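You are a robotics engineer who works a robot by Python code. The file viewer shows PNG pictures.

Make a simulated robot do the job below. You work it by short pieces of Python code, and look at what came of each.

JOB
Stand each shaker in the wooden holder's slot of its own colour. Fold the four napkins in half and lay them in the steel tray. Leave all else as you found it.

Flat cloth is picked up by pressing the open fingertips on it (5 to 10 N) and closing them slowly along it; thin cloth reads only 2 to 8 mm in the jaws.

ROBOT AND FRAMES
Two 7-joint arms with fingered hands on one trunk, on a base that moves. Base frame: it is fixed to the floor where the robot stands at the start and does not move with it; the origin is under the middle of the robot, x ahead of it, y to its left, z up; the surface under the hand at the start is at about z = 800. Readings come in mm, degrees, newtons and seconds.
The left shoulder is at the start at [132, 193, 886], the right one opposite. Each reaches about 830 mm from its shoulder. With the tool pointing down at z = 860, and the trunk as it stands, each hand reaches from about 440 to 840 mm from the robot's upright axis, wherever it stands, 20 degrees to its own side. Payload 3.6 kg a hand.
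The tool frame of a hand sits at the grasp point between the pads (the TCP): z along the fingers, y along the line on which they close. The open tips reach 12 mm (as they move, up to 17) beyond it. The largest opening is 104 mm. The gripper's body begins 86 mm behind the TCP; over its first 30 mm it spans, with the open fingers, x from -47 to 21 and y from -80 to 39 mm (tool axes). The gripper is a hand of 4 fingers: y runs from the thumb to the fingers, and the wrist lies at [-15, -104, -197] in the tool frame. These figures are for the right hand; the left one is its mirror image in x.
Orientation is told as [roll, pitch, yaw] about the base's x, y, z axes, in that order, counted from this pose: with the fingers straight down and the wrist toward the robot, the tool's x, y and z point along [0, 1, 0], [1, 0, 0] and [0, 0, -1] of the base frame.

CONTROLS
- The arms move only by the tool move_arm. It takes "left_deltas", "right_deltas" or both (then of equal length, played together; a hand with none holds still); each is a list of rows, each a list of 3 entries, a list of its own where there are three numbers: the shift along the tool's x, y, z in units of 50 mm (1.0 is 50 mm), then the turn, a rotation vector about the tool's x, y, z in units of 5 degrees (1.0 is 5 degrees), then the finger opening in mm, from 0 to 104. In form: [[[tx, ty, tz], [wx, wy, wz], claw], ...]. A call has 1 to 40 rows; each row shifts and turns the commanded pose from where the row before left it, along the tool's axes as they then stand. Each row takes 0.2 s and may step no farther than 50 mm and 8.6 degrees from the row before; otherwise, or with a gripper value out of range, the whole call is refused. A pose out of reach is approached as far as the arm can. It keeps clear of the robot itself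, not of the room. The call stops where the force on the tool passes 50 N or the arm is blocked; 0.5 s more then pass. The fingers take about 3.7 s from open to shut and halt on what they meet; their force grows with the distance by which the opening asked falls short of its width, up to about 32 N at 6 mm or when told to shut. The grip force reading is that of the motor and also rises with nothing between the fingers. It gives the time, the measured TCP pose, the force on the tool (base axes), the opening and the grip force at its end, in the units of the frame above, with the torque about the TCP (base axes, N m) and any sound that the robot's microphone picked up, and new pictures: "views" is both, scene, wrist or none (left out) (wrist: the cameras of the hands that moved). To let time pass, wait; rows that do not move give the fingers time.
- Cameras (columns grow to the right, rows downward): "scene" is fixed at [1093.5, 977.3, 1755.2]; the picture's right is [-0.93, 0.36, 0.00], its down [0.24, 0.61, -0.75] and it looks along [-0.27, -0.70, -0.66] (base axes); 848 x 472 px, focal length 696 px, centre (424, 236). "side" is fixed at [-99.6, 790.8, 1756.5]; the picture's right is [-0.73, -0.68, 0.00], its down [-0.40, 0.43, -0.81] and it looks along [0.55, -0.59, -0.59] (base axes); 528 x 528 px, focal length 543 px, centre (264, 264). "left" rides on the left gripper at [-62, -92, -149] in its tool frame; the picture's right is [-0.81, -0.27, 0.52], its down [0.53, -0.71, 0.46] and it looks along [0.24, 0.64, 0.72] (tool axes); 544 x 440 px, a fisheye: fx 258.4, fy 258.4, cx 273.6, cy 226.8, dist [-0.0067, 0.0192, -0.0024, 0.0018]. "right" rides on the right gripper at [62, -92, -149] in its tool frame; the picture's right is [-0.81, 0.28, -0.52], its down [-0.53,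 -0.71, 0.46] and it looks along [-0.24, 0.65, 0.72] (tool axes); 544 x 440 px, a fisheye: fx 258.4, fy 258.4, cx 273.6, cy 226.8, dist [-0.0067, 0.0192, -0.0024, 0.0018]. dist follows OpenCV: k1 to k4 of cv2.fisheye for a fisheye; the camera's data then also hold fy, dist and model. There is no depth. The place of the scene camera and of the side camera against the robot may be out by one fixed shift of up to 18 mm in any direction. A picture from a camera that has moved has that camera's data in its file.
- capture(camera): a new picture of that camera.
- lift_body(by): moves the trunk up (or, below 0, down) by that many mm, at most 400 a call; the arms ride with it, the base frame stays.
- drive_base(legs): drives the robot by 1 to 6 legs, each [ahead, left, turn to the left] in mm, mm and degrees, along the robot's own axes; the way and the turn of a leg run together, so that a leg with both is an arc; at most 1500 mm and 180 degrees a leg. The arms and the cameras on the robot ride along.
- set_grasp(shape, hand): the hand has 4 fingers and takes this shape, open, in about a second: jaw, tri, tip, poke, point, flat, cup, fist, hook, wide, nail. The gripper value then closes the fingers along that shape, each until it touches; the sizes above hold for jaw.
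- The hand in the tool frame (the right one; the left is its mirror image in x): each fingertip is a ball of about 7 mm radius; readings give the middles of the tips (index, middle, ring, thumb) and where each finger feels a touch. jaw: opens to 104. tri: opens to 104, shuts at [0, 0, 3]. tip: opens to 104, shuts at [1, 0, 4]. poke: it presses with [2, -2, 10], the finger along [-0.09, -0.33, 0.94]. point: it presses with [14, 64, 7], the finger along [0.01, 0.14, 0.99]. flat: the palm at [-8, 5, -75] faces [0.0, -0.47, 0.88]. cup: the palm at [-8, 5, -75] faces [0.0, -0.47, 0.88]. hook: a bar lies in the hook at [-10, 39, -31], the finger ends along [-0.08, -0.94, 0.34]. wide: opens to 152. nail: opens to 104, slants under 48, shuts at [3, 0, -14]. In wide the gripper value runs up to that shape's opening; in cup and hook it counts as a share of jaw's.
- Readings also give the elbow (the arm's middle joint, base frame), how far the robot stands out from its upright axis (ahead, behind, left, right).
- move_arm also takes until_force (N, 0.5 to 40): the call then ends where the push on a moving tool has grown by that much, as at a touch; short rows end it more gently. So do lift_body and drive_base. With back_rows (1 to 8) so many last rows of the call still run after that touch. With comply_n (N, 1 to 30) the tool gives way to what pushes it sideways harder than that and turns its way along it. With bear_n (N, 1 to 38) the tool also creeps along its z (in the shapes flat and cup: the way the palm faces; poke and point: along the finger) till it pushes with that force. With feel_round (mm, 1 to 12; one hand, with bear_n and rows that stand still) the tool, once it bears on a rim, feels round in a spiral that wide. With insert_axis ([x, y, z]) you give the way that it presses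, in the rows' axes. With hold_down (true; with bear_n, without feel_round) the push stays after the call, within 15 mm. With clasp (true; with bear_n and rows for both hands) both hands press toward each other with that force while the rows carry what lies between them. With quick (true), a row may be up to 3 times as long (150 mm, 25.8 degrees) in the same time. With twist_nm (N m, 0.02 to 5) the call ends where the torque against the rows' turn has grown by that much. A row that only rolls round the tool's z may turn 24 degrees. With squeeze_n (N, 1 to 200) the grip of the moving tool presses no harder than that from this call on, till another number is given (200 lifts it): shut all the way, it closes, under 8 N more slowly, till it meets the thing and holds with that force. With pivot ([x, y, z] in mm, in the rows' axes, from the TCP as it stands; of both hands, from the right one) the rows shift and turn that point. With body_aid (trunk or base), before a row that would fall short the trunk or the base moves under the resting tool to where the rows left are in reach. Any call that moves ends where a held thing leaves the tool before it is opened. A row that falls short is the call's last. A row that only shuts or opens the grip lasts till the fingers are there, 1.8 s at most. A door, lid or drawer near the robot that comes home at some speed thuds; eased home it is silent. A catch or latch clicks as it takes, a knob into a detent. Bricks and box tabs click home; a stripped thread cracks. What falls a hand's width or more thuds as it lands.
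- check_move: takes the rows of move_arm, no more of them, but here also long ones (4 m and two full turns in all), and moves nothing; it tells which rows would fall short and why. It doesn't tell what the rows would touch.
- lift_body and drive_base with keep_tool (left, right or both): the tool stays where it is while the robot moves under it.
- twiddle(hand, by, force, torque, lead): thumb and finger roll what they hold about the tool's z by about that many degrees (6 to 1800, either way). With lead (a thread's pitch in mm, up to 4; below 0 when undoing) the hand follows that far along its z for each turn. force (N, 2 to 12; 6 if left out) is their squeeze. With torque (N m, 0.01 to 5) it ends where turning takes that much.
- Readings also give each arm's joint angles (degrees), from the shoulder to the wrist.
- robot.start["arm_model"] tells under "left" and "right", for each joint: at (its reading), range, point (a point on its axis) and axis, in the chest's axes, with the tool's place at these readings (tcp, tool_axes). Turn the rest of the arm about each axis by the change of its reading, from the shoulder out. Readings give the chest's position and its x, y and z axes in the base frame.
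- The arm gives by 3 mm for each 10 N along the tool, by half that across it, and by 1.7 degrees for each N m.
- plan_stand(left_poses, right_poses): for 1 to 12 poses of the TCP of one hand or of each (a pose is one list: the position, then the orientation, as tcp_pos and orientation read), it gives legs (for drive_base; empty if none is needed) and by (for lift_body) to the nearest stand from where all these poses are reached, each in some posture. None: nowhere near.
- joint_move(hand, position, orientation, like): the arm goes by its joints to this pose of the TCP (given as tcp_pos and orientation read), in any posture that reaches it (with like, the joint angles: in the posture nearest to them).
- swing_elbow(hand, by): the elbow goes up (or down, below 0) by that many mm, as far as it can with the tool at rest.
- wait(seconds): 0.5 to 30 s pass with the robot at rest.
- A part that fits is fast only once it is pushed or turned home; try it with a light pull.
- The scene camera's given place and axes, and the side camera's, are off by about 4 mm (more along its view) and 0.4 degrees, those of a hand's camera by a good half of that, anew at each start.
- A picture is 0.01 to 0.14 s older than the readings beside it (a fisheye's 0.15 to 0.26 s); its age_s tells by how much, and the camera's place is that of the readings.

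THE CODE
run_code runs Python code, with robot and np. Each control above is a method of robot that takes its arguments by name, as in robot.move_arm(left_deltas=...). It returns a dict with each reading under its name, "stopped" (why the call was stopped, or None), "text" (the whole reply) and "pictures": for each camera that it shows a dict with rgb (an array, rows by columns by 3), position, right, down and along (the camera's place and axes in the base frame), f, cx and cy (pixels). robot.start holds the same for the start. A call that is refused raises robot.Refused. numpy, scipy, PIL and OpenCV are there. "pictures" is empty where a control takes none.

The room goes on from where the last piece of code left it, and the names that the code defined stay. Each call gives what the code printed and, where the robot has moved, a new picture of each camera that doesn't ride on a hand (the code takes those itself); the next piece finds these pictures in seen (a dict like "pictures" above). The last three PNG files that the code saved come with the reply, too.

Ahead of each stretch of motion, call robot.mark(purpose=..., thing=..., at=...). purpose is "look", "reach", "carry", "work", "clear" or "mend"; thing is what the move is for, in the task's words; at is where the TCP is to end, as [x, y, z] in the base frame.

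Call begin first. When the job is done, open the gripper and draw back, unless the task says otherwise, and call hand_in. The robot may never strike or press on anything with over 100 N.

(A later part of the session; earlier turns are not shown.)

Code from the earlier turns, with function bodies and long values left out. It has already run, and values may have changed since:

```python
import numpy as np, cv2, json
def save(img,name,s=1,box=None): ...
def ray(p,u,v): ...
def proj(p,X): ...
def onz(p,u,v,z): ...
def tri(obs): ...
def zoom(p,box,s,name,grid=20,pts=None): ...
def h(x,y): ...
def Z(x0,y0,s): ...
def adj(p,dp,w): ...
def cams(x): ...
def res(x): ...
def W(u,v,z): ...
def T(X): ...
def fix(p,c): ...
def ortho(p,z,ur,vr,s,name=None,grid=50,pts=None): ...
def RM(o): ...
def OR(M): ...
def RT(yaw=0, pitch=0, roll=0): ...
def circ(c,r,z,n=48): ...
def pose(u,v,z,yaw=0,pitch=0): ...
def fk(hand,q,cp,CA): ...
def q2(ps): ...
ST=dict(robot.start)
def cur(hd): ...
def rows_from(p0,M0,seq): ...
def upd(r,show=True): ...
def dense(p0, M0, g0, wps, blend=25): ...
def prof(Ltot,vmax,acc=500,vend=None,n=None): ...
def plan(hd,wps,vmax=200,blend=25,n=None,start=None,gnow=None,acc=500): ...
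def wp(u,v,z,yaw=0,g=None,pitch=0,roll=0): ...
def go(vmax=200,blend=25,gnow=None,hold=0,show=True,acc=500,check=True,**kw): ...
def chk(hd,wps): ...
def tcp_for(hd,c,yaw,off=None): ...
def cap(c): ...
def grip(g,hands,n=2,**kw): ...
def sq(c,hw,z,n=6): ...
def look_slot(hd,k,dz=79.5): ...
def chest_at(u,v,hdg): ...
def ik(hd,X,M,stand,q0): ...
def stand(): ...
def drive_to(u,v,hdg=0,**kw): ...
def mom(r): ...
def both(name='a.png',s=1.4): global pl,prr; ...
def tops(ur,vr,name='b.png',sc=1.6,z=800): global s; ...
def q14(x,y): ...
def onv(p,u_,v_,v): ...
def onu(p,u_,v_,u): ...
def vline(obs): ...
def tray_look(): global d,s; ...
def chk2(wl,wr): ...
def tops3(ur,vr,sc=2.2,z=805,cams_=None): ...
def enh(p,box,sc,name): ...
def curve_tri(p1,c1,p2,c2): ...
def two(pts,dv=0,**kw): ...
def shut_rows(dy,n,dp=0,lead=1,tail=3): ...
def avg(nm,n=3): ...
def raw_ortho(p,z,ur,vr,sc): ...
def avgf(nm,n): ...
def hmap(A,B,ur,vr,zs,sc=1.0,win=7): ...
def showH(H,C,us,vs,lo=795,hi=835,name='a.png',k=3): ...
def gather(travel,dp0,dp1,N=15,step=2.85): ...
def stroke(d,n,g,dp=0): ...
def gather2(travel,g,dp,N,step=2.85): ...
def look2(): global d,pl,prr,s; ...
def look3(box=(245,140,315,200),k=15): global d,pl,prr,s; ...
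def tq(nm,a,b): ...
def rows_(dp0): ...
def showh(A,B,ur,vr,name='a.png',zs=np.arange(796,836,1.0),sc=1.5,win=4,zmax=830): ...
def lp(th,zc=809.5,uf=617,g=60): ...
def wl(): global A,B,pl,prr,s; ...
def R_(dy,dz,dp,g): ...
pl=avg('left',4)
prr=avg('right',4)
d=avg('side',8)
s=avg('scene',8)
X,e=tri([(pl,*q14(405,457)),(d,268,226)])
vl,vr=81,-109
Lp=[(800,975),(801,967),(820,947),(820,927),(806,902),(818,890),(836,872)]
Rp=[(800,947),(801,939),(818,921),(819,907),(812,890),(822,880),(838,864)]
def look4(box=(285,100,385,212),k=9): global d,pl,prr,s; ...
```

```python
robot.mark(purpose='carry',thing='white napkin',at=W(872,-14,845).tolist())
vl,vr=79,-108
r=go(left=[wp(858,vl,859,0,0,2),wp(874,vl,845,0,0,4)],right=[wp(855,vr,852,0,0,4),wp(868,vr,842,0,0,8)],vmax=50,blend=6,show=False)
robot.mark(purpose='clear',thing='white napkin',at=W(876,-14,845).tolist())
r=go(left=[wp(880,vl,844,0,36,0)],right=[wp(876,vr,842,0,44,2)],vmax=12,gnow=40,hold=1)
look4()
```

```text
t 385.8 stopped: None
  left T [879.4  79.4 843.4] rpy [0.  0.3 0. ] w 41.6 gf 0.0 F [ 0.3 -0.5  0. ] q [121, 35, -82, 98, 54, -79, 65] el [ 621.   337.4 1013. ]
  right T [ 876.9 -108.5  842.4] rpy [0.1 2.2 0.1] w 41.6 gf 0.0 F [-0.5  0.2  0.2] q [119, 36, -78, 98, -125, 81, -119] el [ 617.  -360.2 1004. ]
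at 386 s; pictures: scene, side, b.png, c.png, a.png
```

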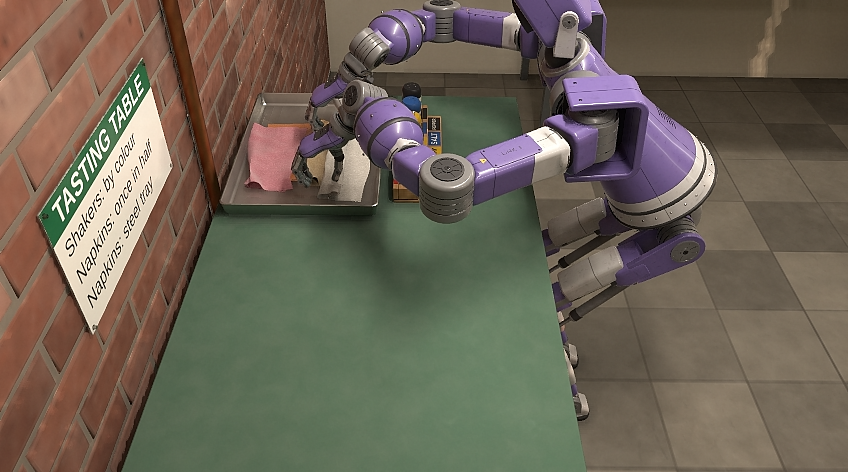

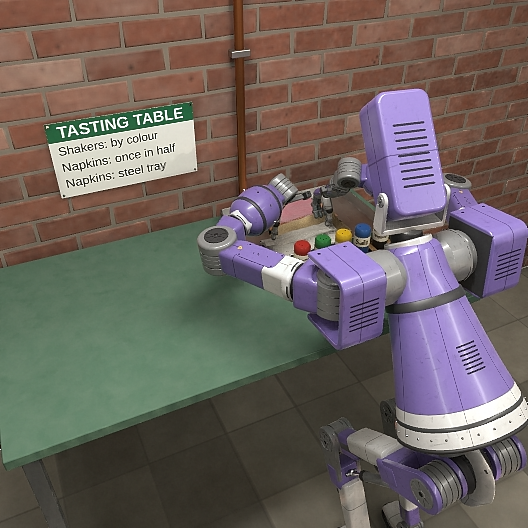

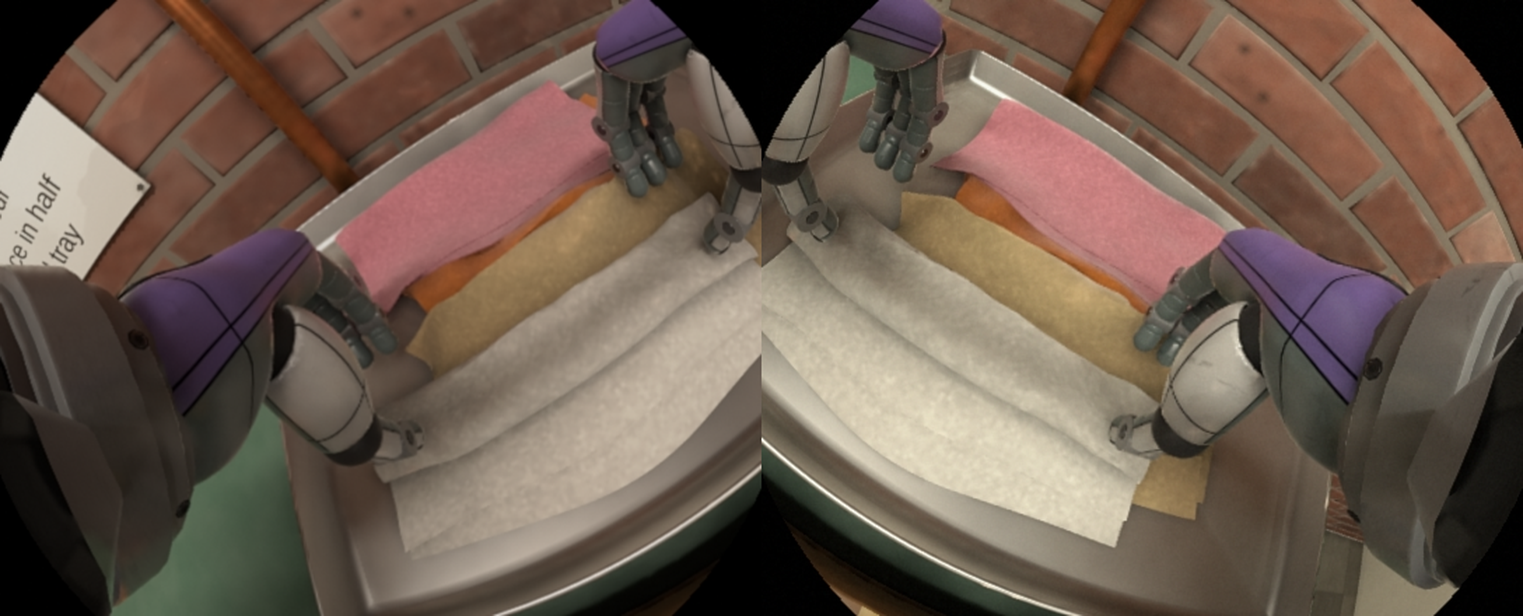

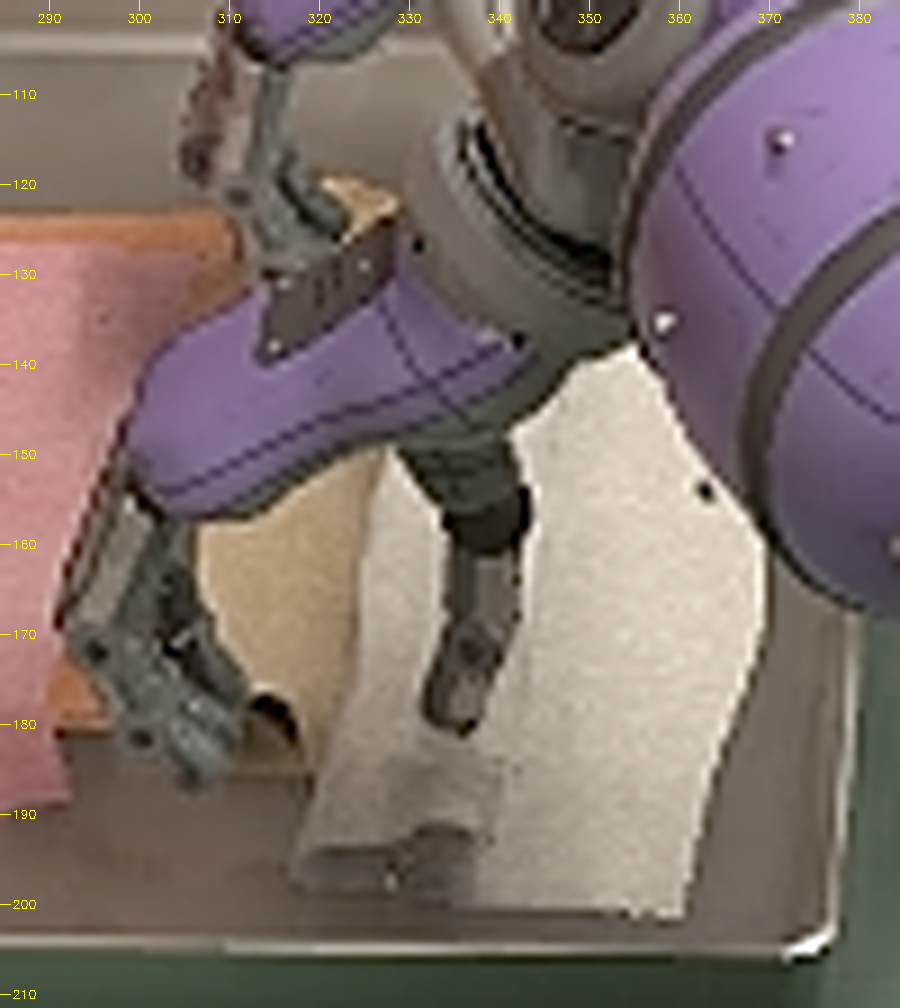

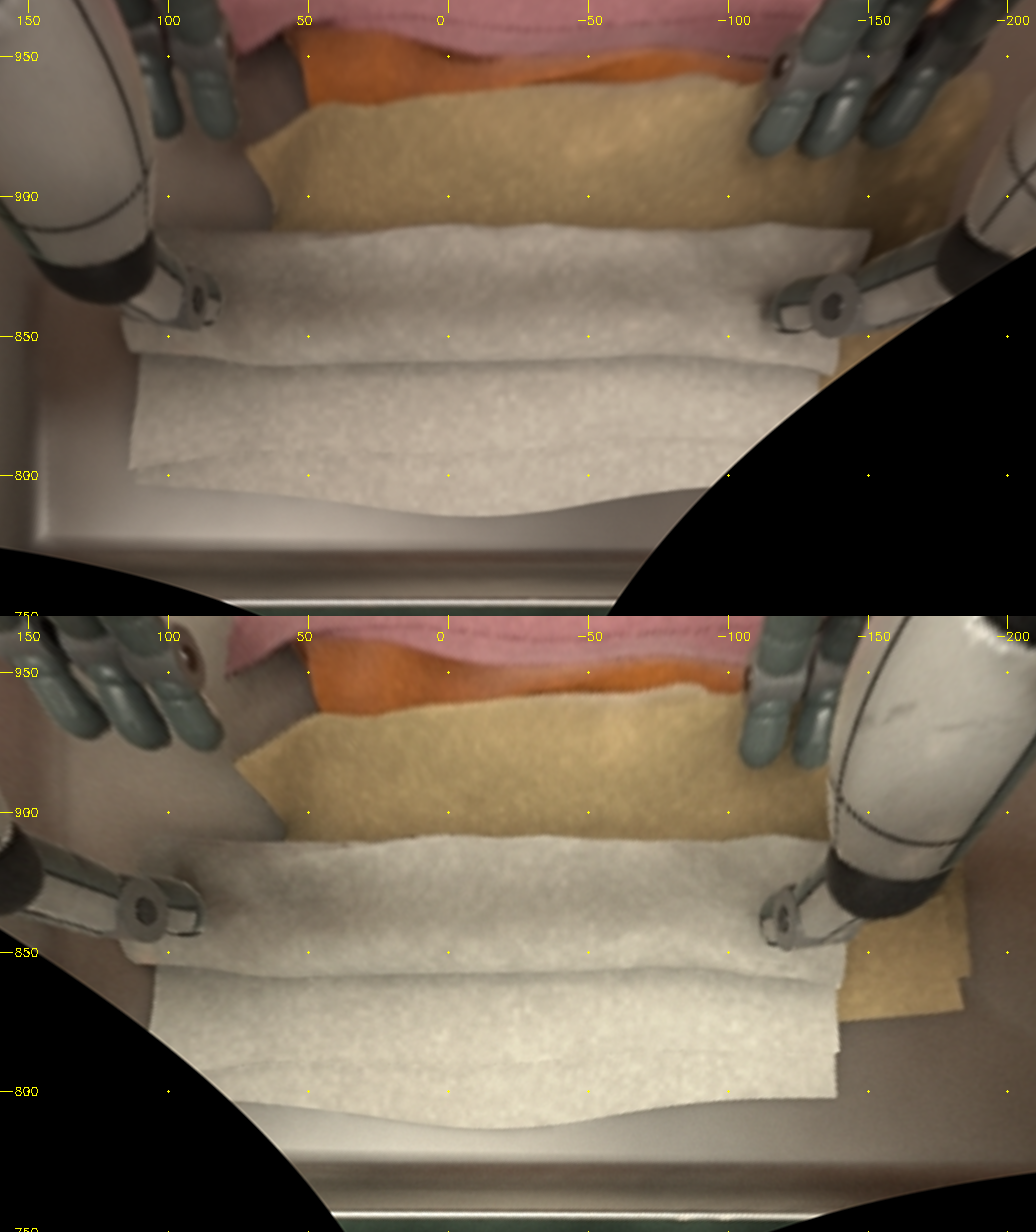

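```python
robot.mark(purpose='work',thing='white napkin',at=W(905,-14,835).tolist())
r=go(left=[wp(862,vl,849,0,48,-14),wp(856,vl,842,0,50,-22),wp(857,vl,833,0,50,-22)],right=[wp(860,vr,852,0,48,-14),wp(854,vr,846,0,50,-22),wp(855,vr,837.5,0,50,-22)],vmax=60,blend=5,show=False)
r=go(left=[wp(905,vl,833,0,50,-22)],right=[wp(903,vr,837.5,0,50,-22)],vmax=35); mom(r)
look4()
```

```text
t 390.9 stopped: None
  left T [904.7  78.9 833.9] rpy [  0.1 -21.7   0.1] w 49.2 gf 0.0 F [ 0.4 -0.2  0.7] q [116, 38, -87, 108, 24, -73, 80] el [608.2 353.9 986. ]
  right T [ 903.1 -107.9  837.4] rpy [  0.1 -22.   -0.1] w 48.8 gf 0.0 F [-0.3  0.1  0. ] q [112, 40, -82, 109, -157, 73, -103] el [ 599.  -380.1  975. ]
   left Fz 0.7 Mu,Mv [0.022, 0.137] touch None tips [[-6.3, 32.0, 4.2], [10.9, 31.6, 4.4], [27.7, 32.0, 0.0], [0.5, -33.2, 3.2]]
   right Fz 0.0 Mu,Mv [-0.015, -0.017] touch None tips [[6.5, 32.0, 3.5], [-10.5, 32.4, 4.1], [-27.5, 31.7, 0.1], [0.2, -33.8, 2.8]]
at 391 s; pictures: scene, side, b.png, c.png, a.png
```

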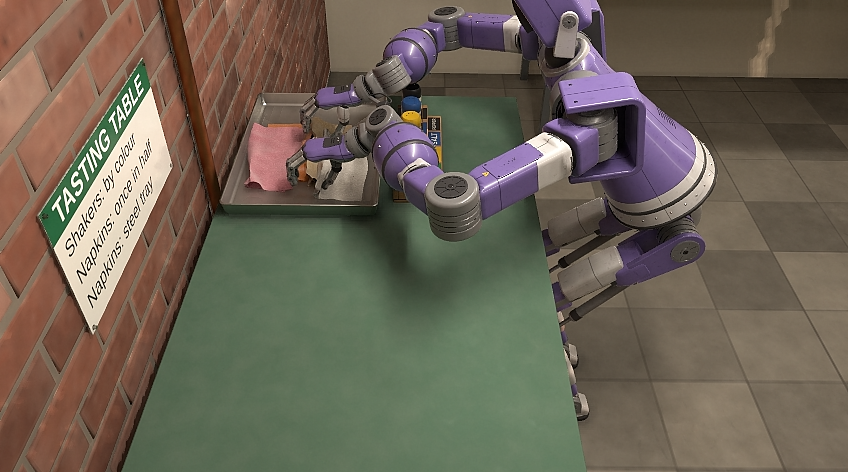

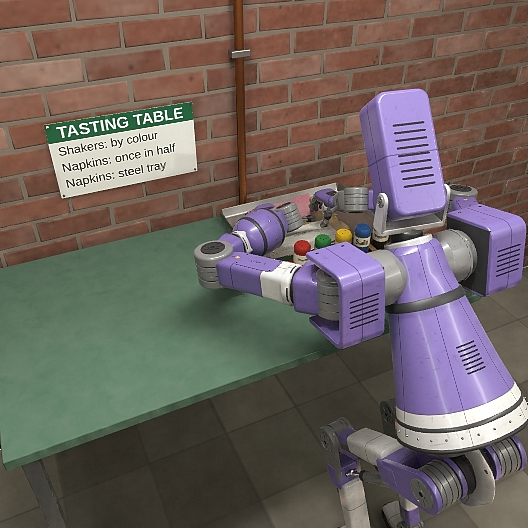

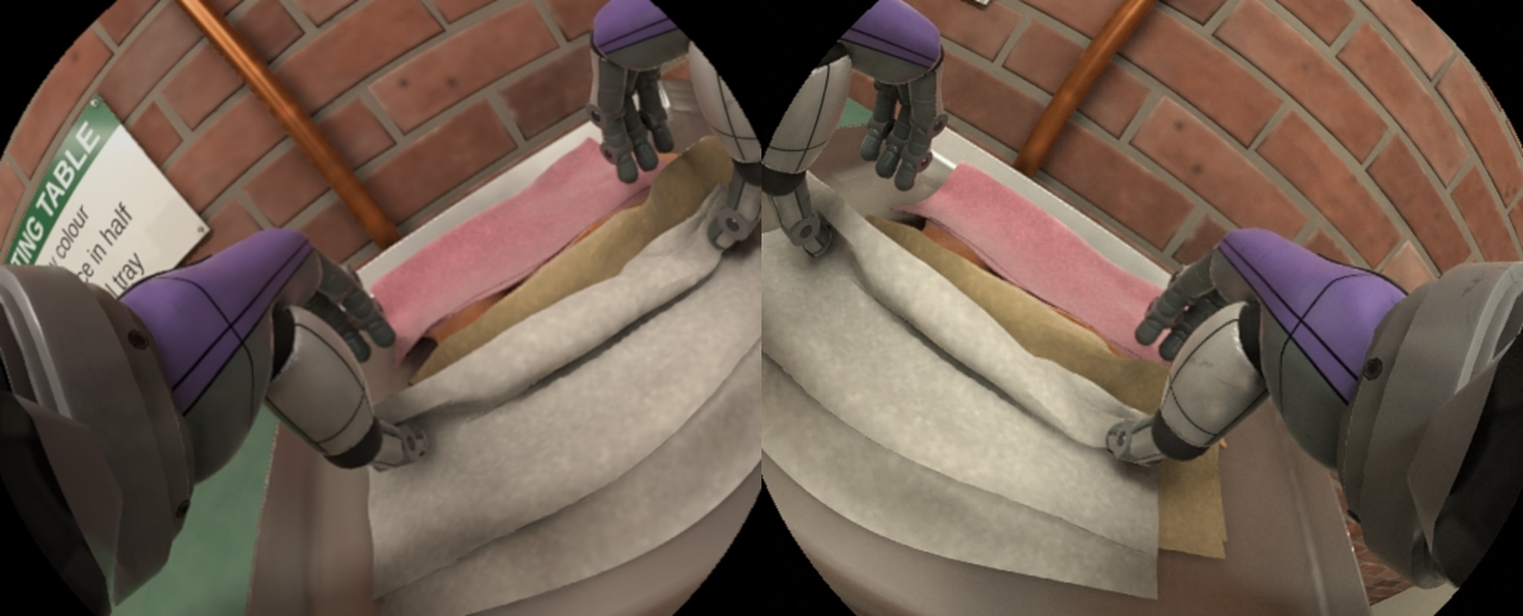

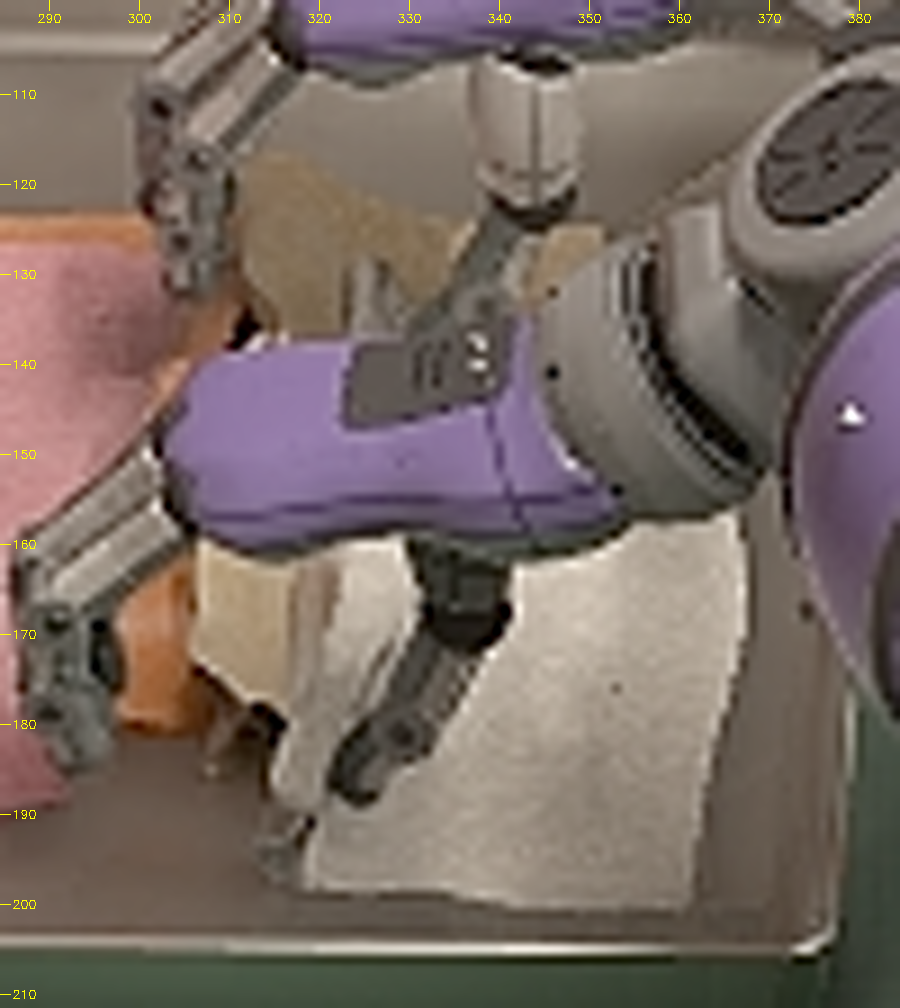

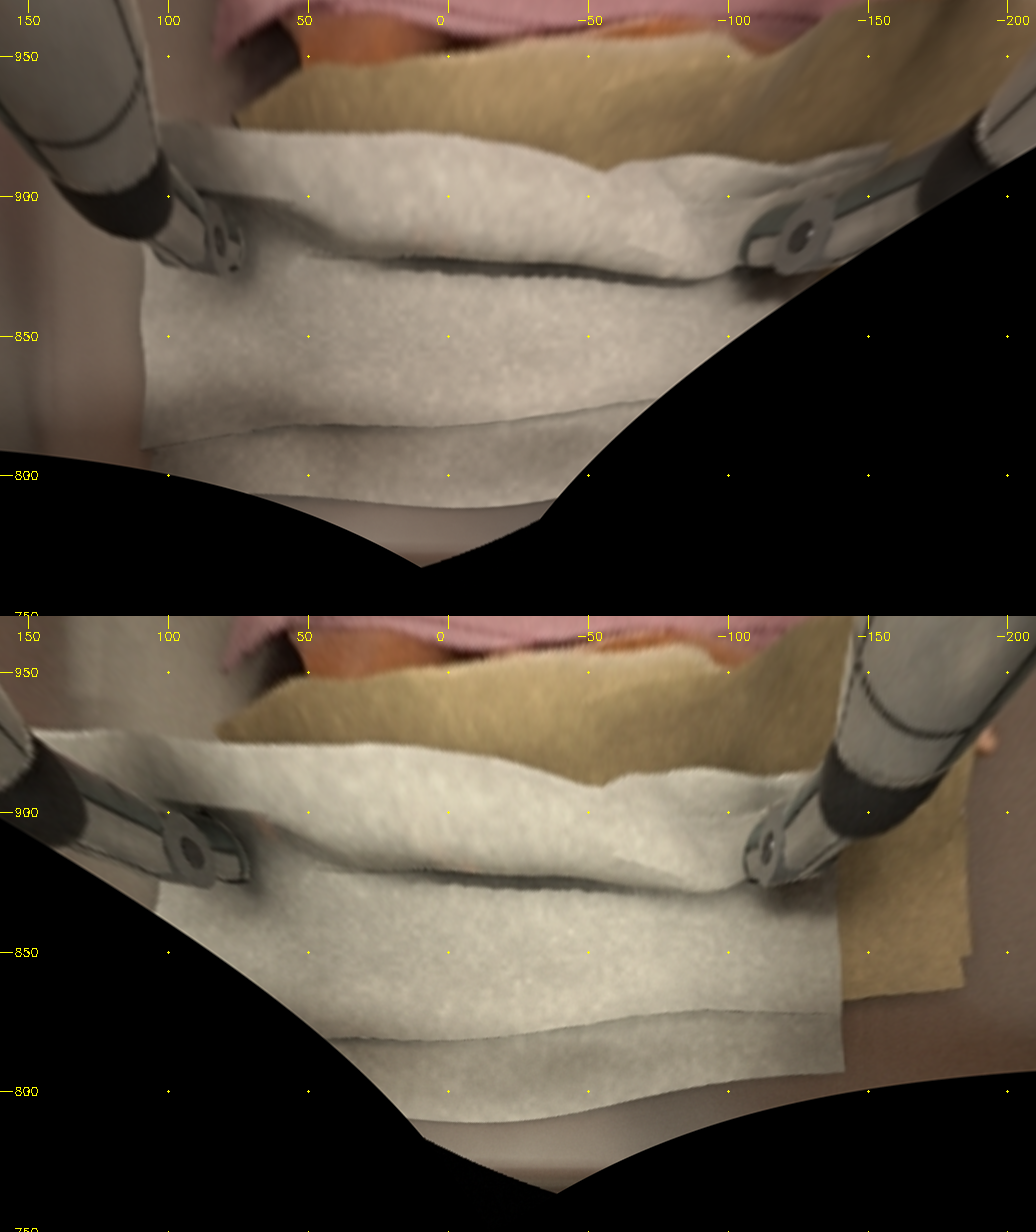

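```python
A=avgf('left',8);B=avgf('right',8)
H,C,us,vs=showh(A,B,(800,980),(-170,120),'a.png',zs=np.arange(800,850,1.0),win=3,zmax=848)
for v in (50,20,-10,-40,-70,-90):
    j=np.argmin(abs(vs-v)); print(v,[(int(u),int(H[np.argmin(abs(us-u)),j]-801)) for u in range(835,945,8)])
zoom(A,(380,80,544,240),6,'b.png',20)
d=avg('side',16); zoom(d,(270,185,350,255),13,'c.png',10)
```

```text
50 [(835, 7), (843, 4), (851, 3), (859, 42), (867, 19), (875, 7), (883, 20), (891, 19), (899, 25), (907, 18), (915, 11), (923, 24), (931, 11), (939, 4)]
20 [(835, 3), (843, 2), (851, 29), (859, 20), (867, 11), (875, 0), (883, 48), (891, 42), (899, 36), (907, -1), (915, 48), (923, 45), (931, 26), (939, 5)]
-10 [(835, 44), (843, 36), (851, 26), (859, 17), (867, 8), (875, -1), (883, 33), (891, 8), (899, -1), (907, 17), (915, 15), (923, 12), (931, 6), (939, 1)]
-40 [(835, 3), (843, 33), (851, 25), (859, 17), (867, 7), (875, 24), (883, 17), (891, 6), (899, 20), (907, 20), (915, 17), (923, 30), (931, 27), (939, 25)]
-70 [(835, 13), (843, 1), (851, 21), (859, 12), (867, 0), (875, 40), (883, 42), (891, 36), (899, 25), (907, 21), (915, 36), (923, 38), (931, 24), (939, 27)]
-90 [(835, -1), (843, 34), (851, 32), (859, 13), (867, 0), (875, 14), (883, 8), (891, 0), (899, 18), (907, 12), (915, 18), (923, 12), (931, 27), (939, 34)]
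at 391 s; pictures: a.png, b.png, c.png
```

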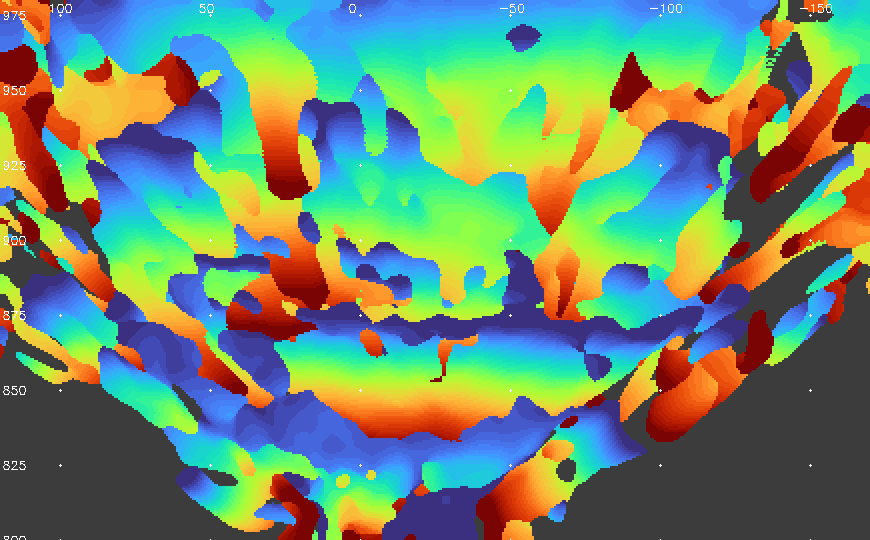

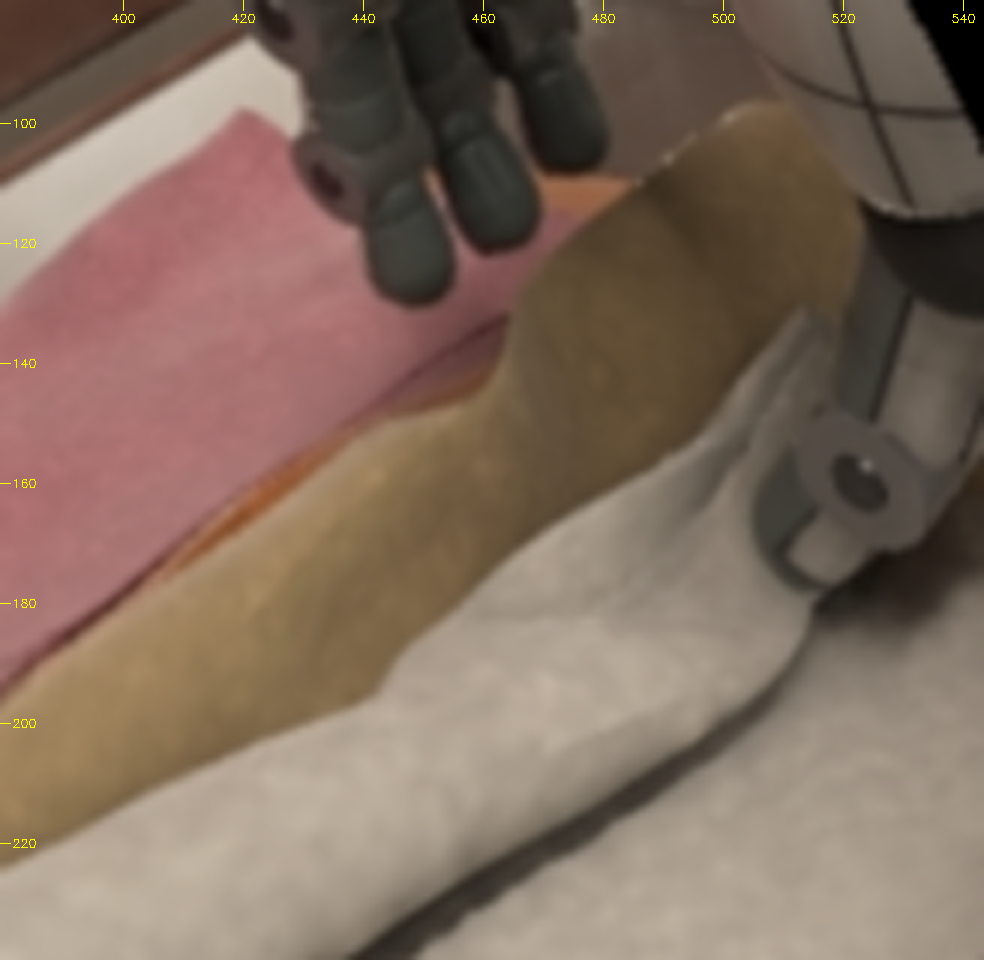

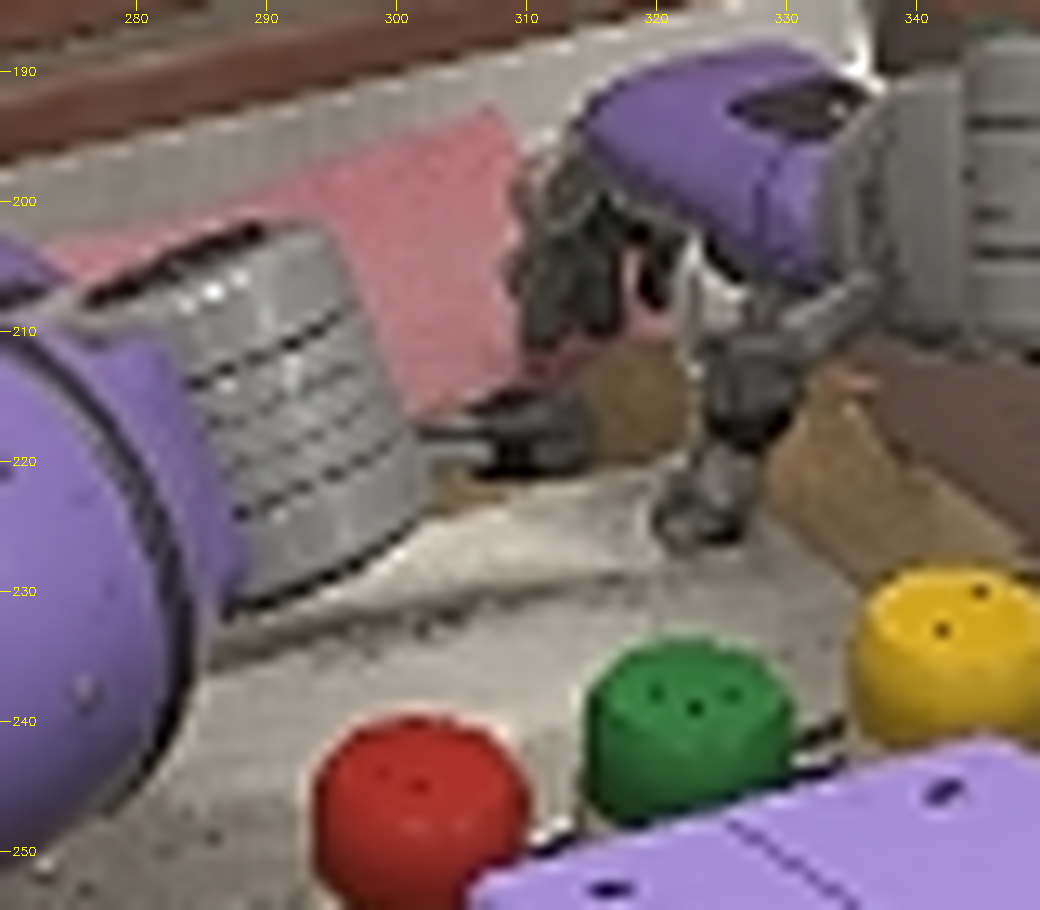

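```python
robot.mark(purpose='mend',thing='white napkin',at=W(893,-12,880).tolist())
r=go(left=[wp(901,80,848,0,48,-18),wp(893,86,880,0,40,-4)],right=[wp(900,vr,852,0,48,-18),wp(890,vr,882,0,40,-4)],vmax=70,blend=6,hold=1)
look4()
A=avgf('left',10);B=avgf('right',10)
H,C,us,vs=showh(A,B,(800,980),(-190,130),'b.png',zs=np.arange(800,850,1.0),win=3,zmax=848)
for v in (80,50,20,-10,-40,-70,-90,-110,-125):
    j=np.argmin(abs(vs-v)); print(v,[(int(u),int(H[np.argmin(abs(us-u)),j]-801)) for u in range(851,945,7)])
```

```text
t 393.1 stopped: None
  left T [892.7  85.6 879.6] rpy [-0.1 -4.1  0. ] w 40.7 gf 0.1 F [ 0.4 -0.7  0.3] q [125, 36, -82, 99, 53, -79, 64] el [ 619.2  342.1 1030. ]
  right T [ 890.3 -108.   881.8] rpy [-0.3 -4.3  0. ] w 39.5 gf 0.1 F [-0.3  0.2  0. ] q [123, 36, -78, 100, -128, 81, -117] el [ 616.8 -362.5 1022. ]
80 [(851, 27), (858, 8), (865, 42), (872, 37), (879, 21), (886, 9), (893, -1), (900, 43), (907, 19), (914, 17), (921, 26), (928, 21), (935, 14), (942, 2)]
50 [(851, 25), (858, 21), (865, 19), (872, 17), (879, 10), (886, 23), (893, 17), (900, 12), (907, 4), (914, 9), (921, 19), (928, 15), (935, 10), (942, 2)]
20 [(851, 32), (858, 8), (865, 13), (872, 19), (879, 15), (886, 33), (893, 25), (900, 15), (907, 7), (914, -1), (921, -1), (928, 15), (935, 14), (942, 10)]
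-10 [(851, 21), (858, 12), (865, 7), (872, 17), (879, 48), (886, 41), (893, 35), (900, 19), (907, 8), (914, 39), (921, 32), (928, 24), (935, 19), (942, 19)]
-40 [(851, 24), (858, -1), (865, 10), (872, 15), (879, 12), (886, 32), (893, 25), (900, 16), (907, 9), (914, -1), (921, 34), (928, 27), (935, 23), (942, 19)]
-70 [(851, 16), (858, 6), (865, -1), (872, 12), (879, 16), (886, 17), (893, 16), (900, 20), (907, 14), (914, 4), (921, 22), (928, 34), (935, 26), (942, 19)]
-90 [(851, -1), (858, -1), (865, -1), (872, 10), (879, 41), (886, 35), (893, 32), (900, 24), (907, 0), (914, -1), (921, 35), (928, 31), (935, 26), (942, 17)]
-110 [(851, 27), (858, 18), (865, 12), (872, 12), (879, 11), (886, 33), (893, 20), (900, 17), (907, 13), (914, 3), (921, 35), (928, 27), (935, 35), (942, 31)]
-125 [(851, -1), (858, 13), (865, 16), (872, 14), (879, 9), (886, 33), (893, 34), (900, -1), (907, -1), (914, 0), (921, 6), (928, 33), (935, 31), (942, 25)]
at 393 s; pictures: scene, side, c.png, a.png, b.png
```

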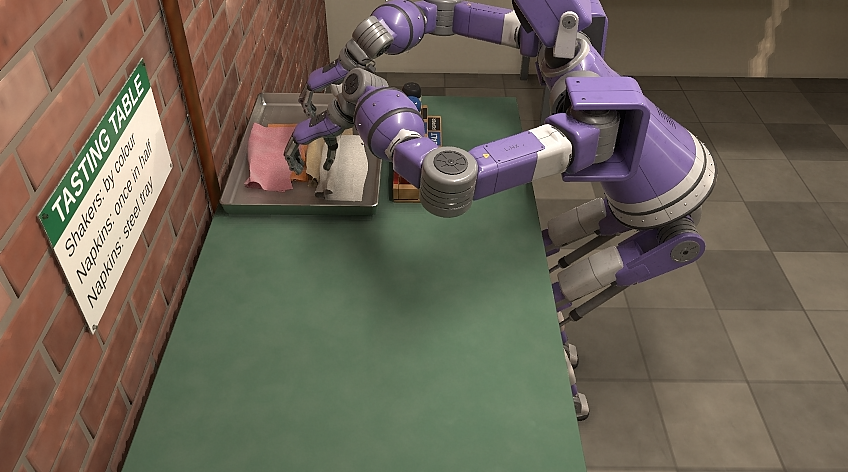

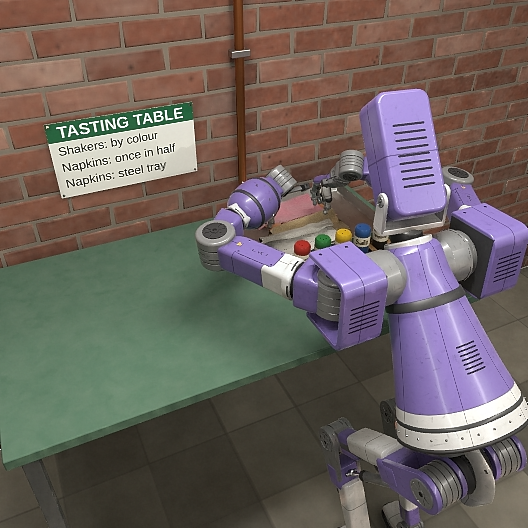

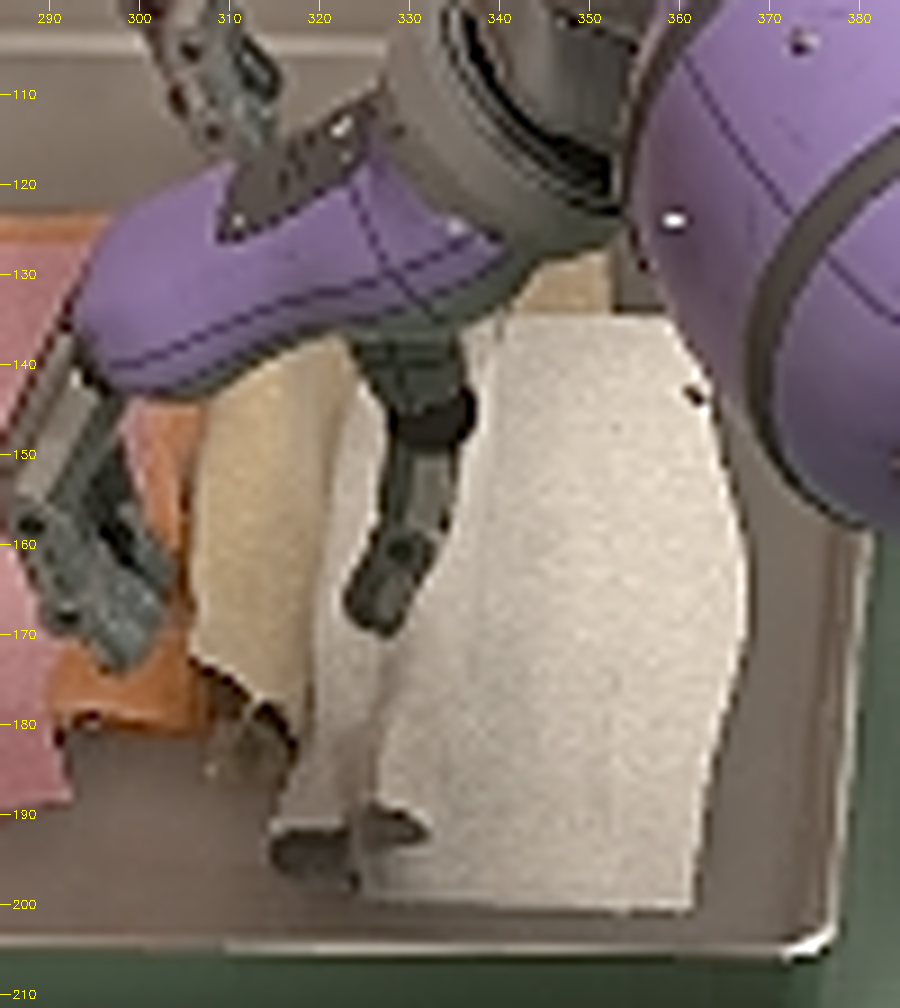

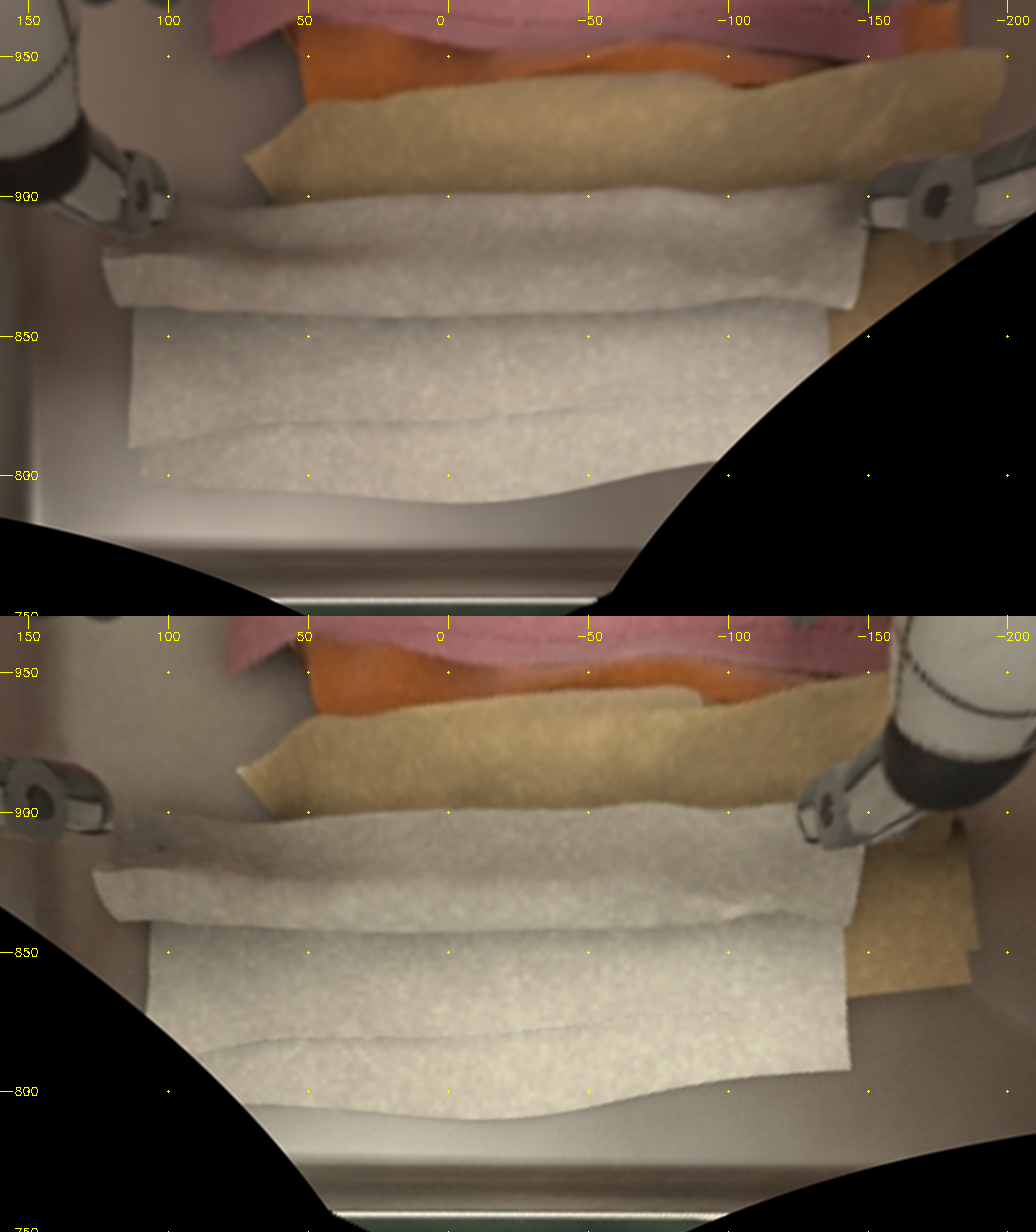

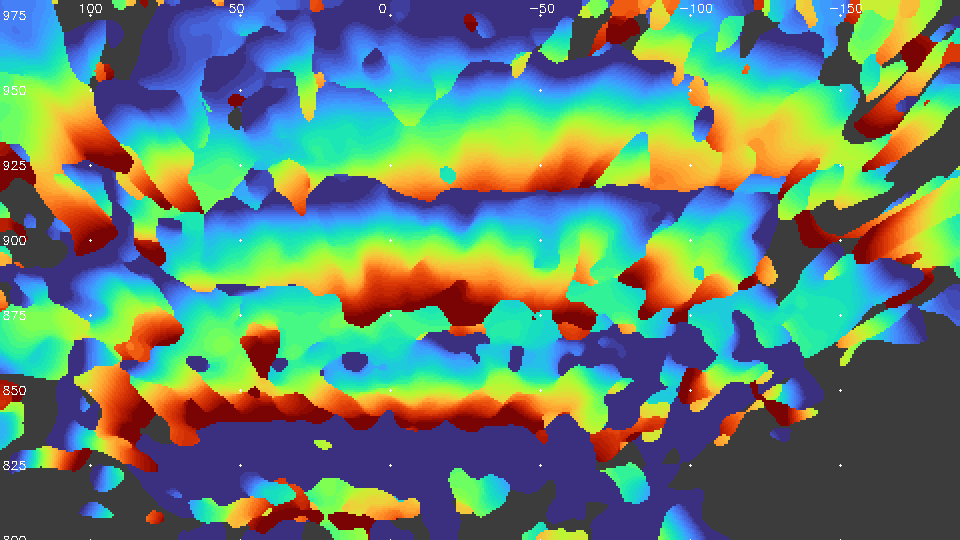

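```python
vl,vr=86,-110
robot.mark(purpose='mend',thing='white napkin',at=W(880,-12,825).tolist())
r=go(left=[wp(879,vl,852,0,47,4),wp(879,vl,824,0,47,5)],right=[wp(881,vr,854,0,47,-3),wp(881,vr,826.5,0,47,-3)],vmax=70,blend=8); mom(r)
look4()
```

```text
t 394.6 stopped: None
  left T [879.2  86.4 823.4] rpy [0.1 4.9 0. ] w 46.9 gf 0.1 F [ 0.4 -0.5  0.5] q [120, 34, -82, 94, 57, -79, 62] el [ 622.1  334.6 1008. ]
  right T [ 880.6 -109.9  826.6] rpy [ 0.1 -3.1  0.1] w 45.4 gf 0.0 F [-0.3  0.2  0.2] q [117, 38, -81, 102, -132, 77, -114] el [ 610.8 -369.1  996. ]
   left Fz 0.5 Mu,Mv [0.079, 0.073] touch None tips [[-5.9, 30.2, 4.0], [11.2, 29.7, 3.8], [28.5, 30.4, -0.7], [-0.5, -31.2, 3.4]]
   right Fz 0.2 Mu,Mv [-0.03, -0.033] touch None tips [[5.6, 30.6, 3.8], [-11.0, 31.2, 3.8], [-27.8, 31.3, 0.3], [0.6, -30.9, 3.5]]
at 395 s; pictures: scene, side, b.png, c.png, a.png
```

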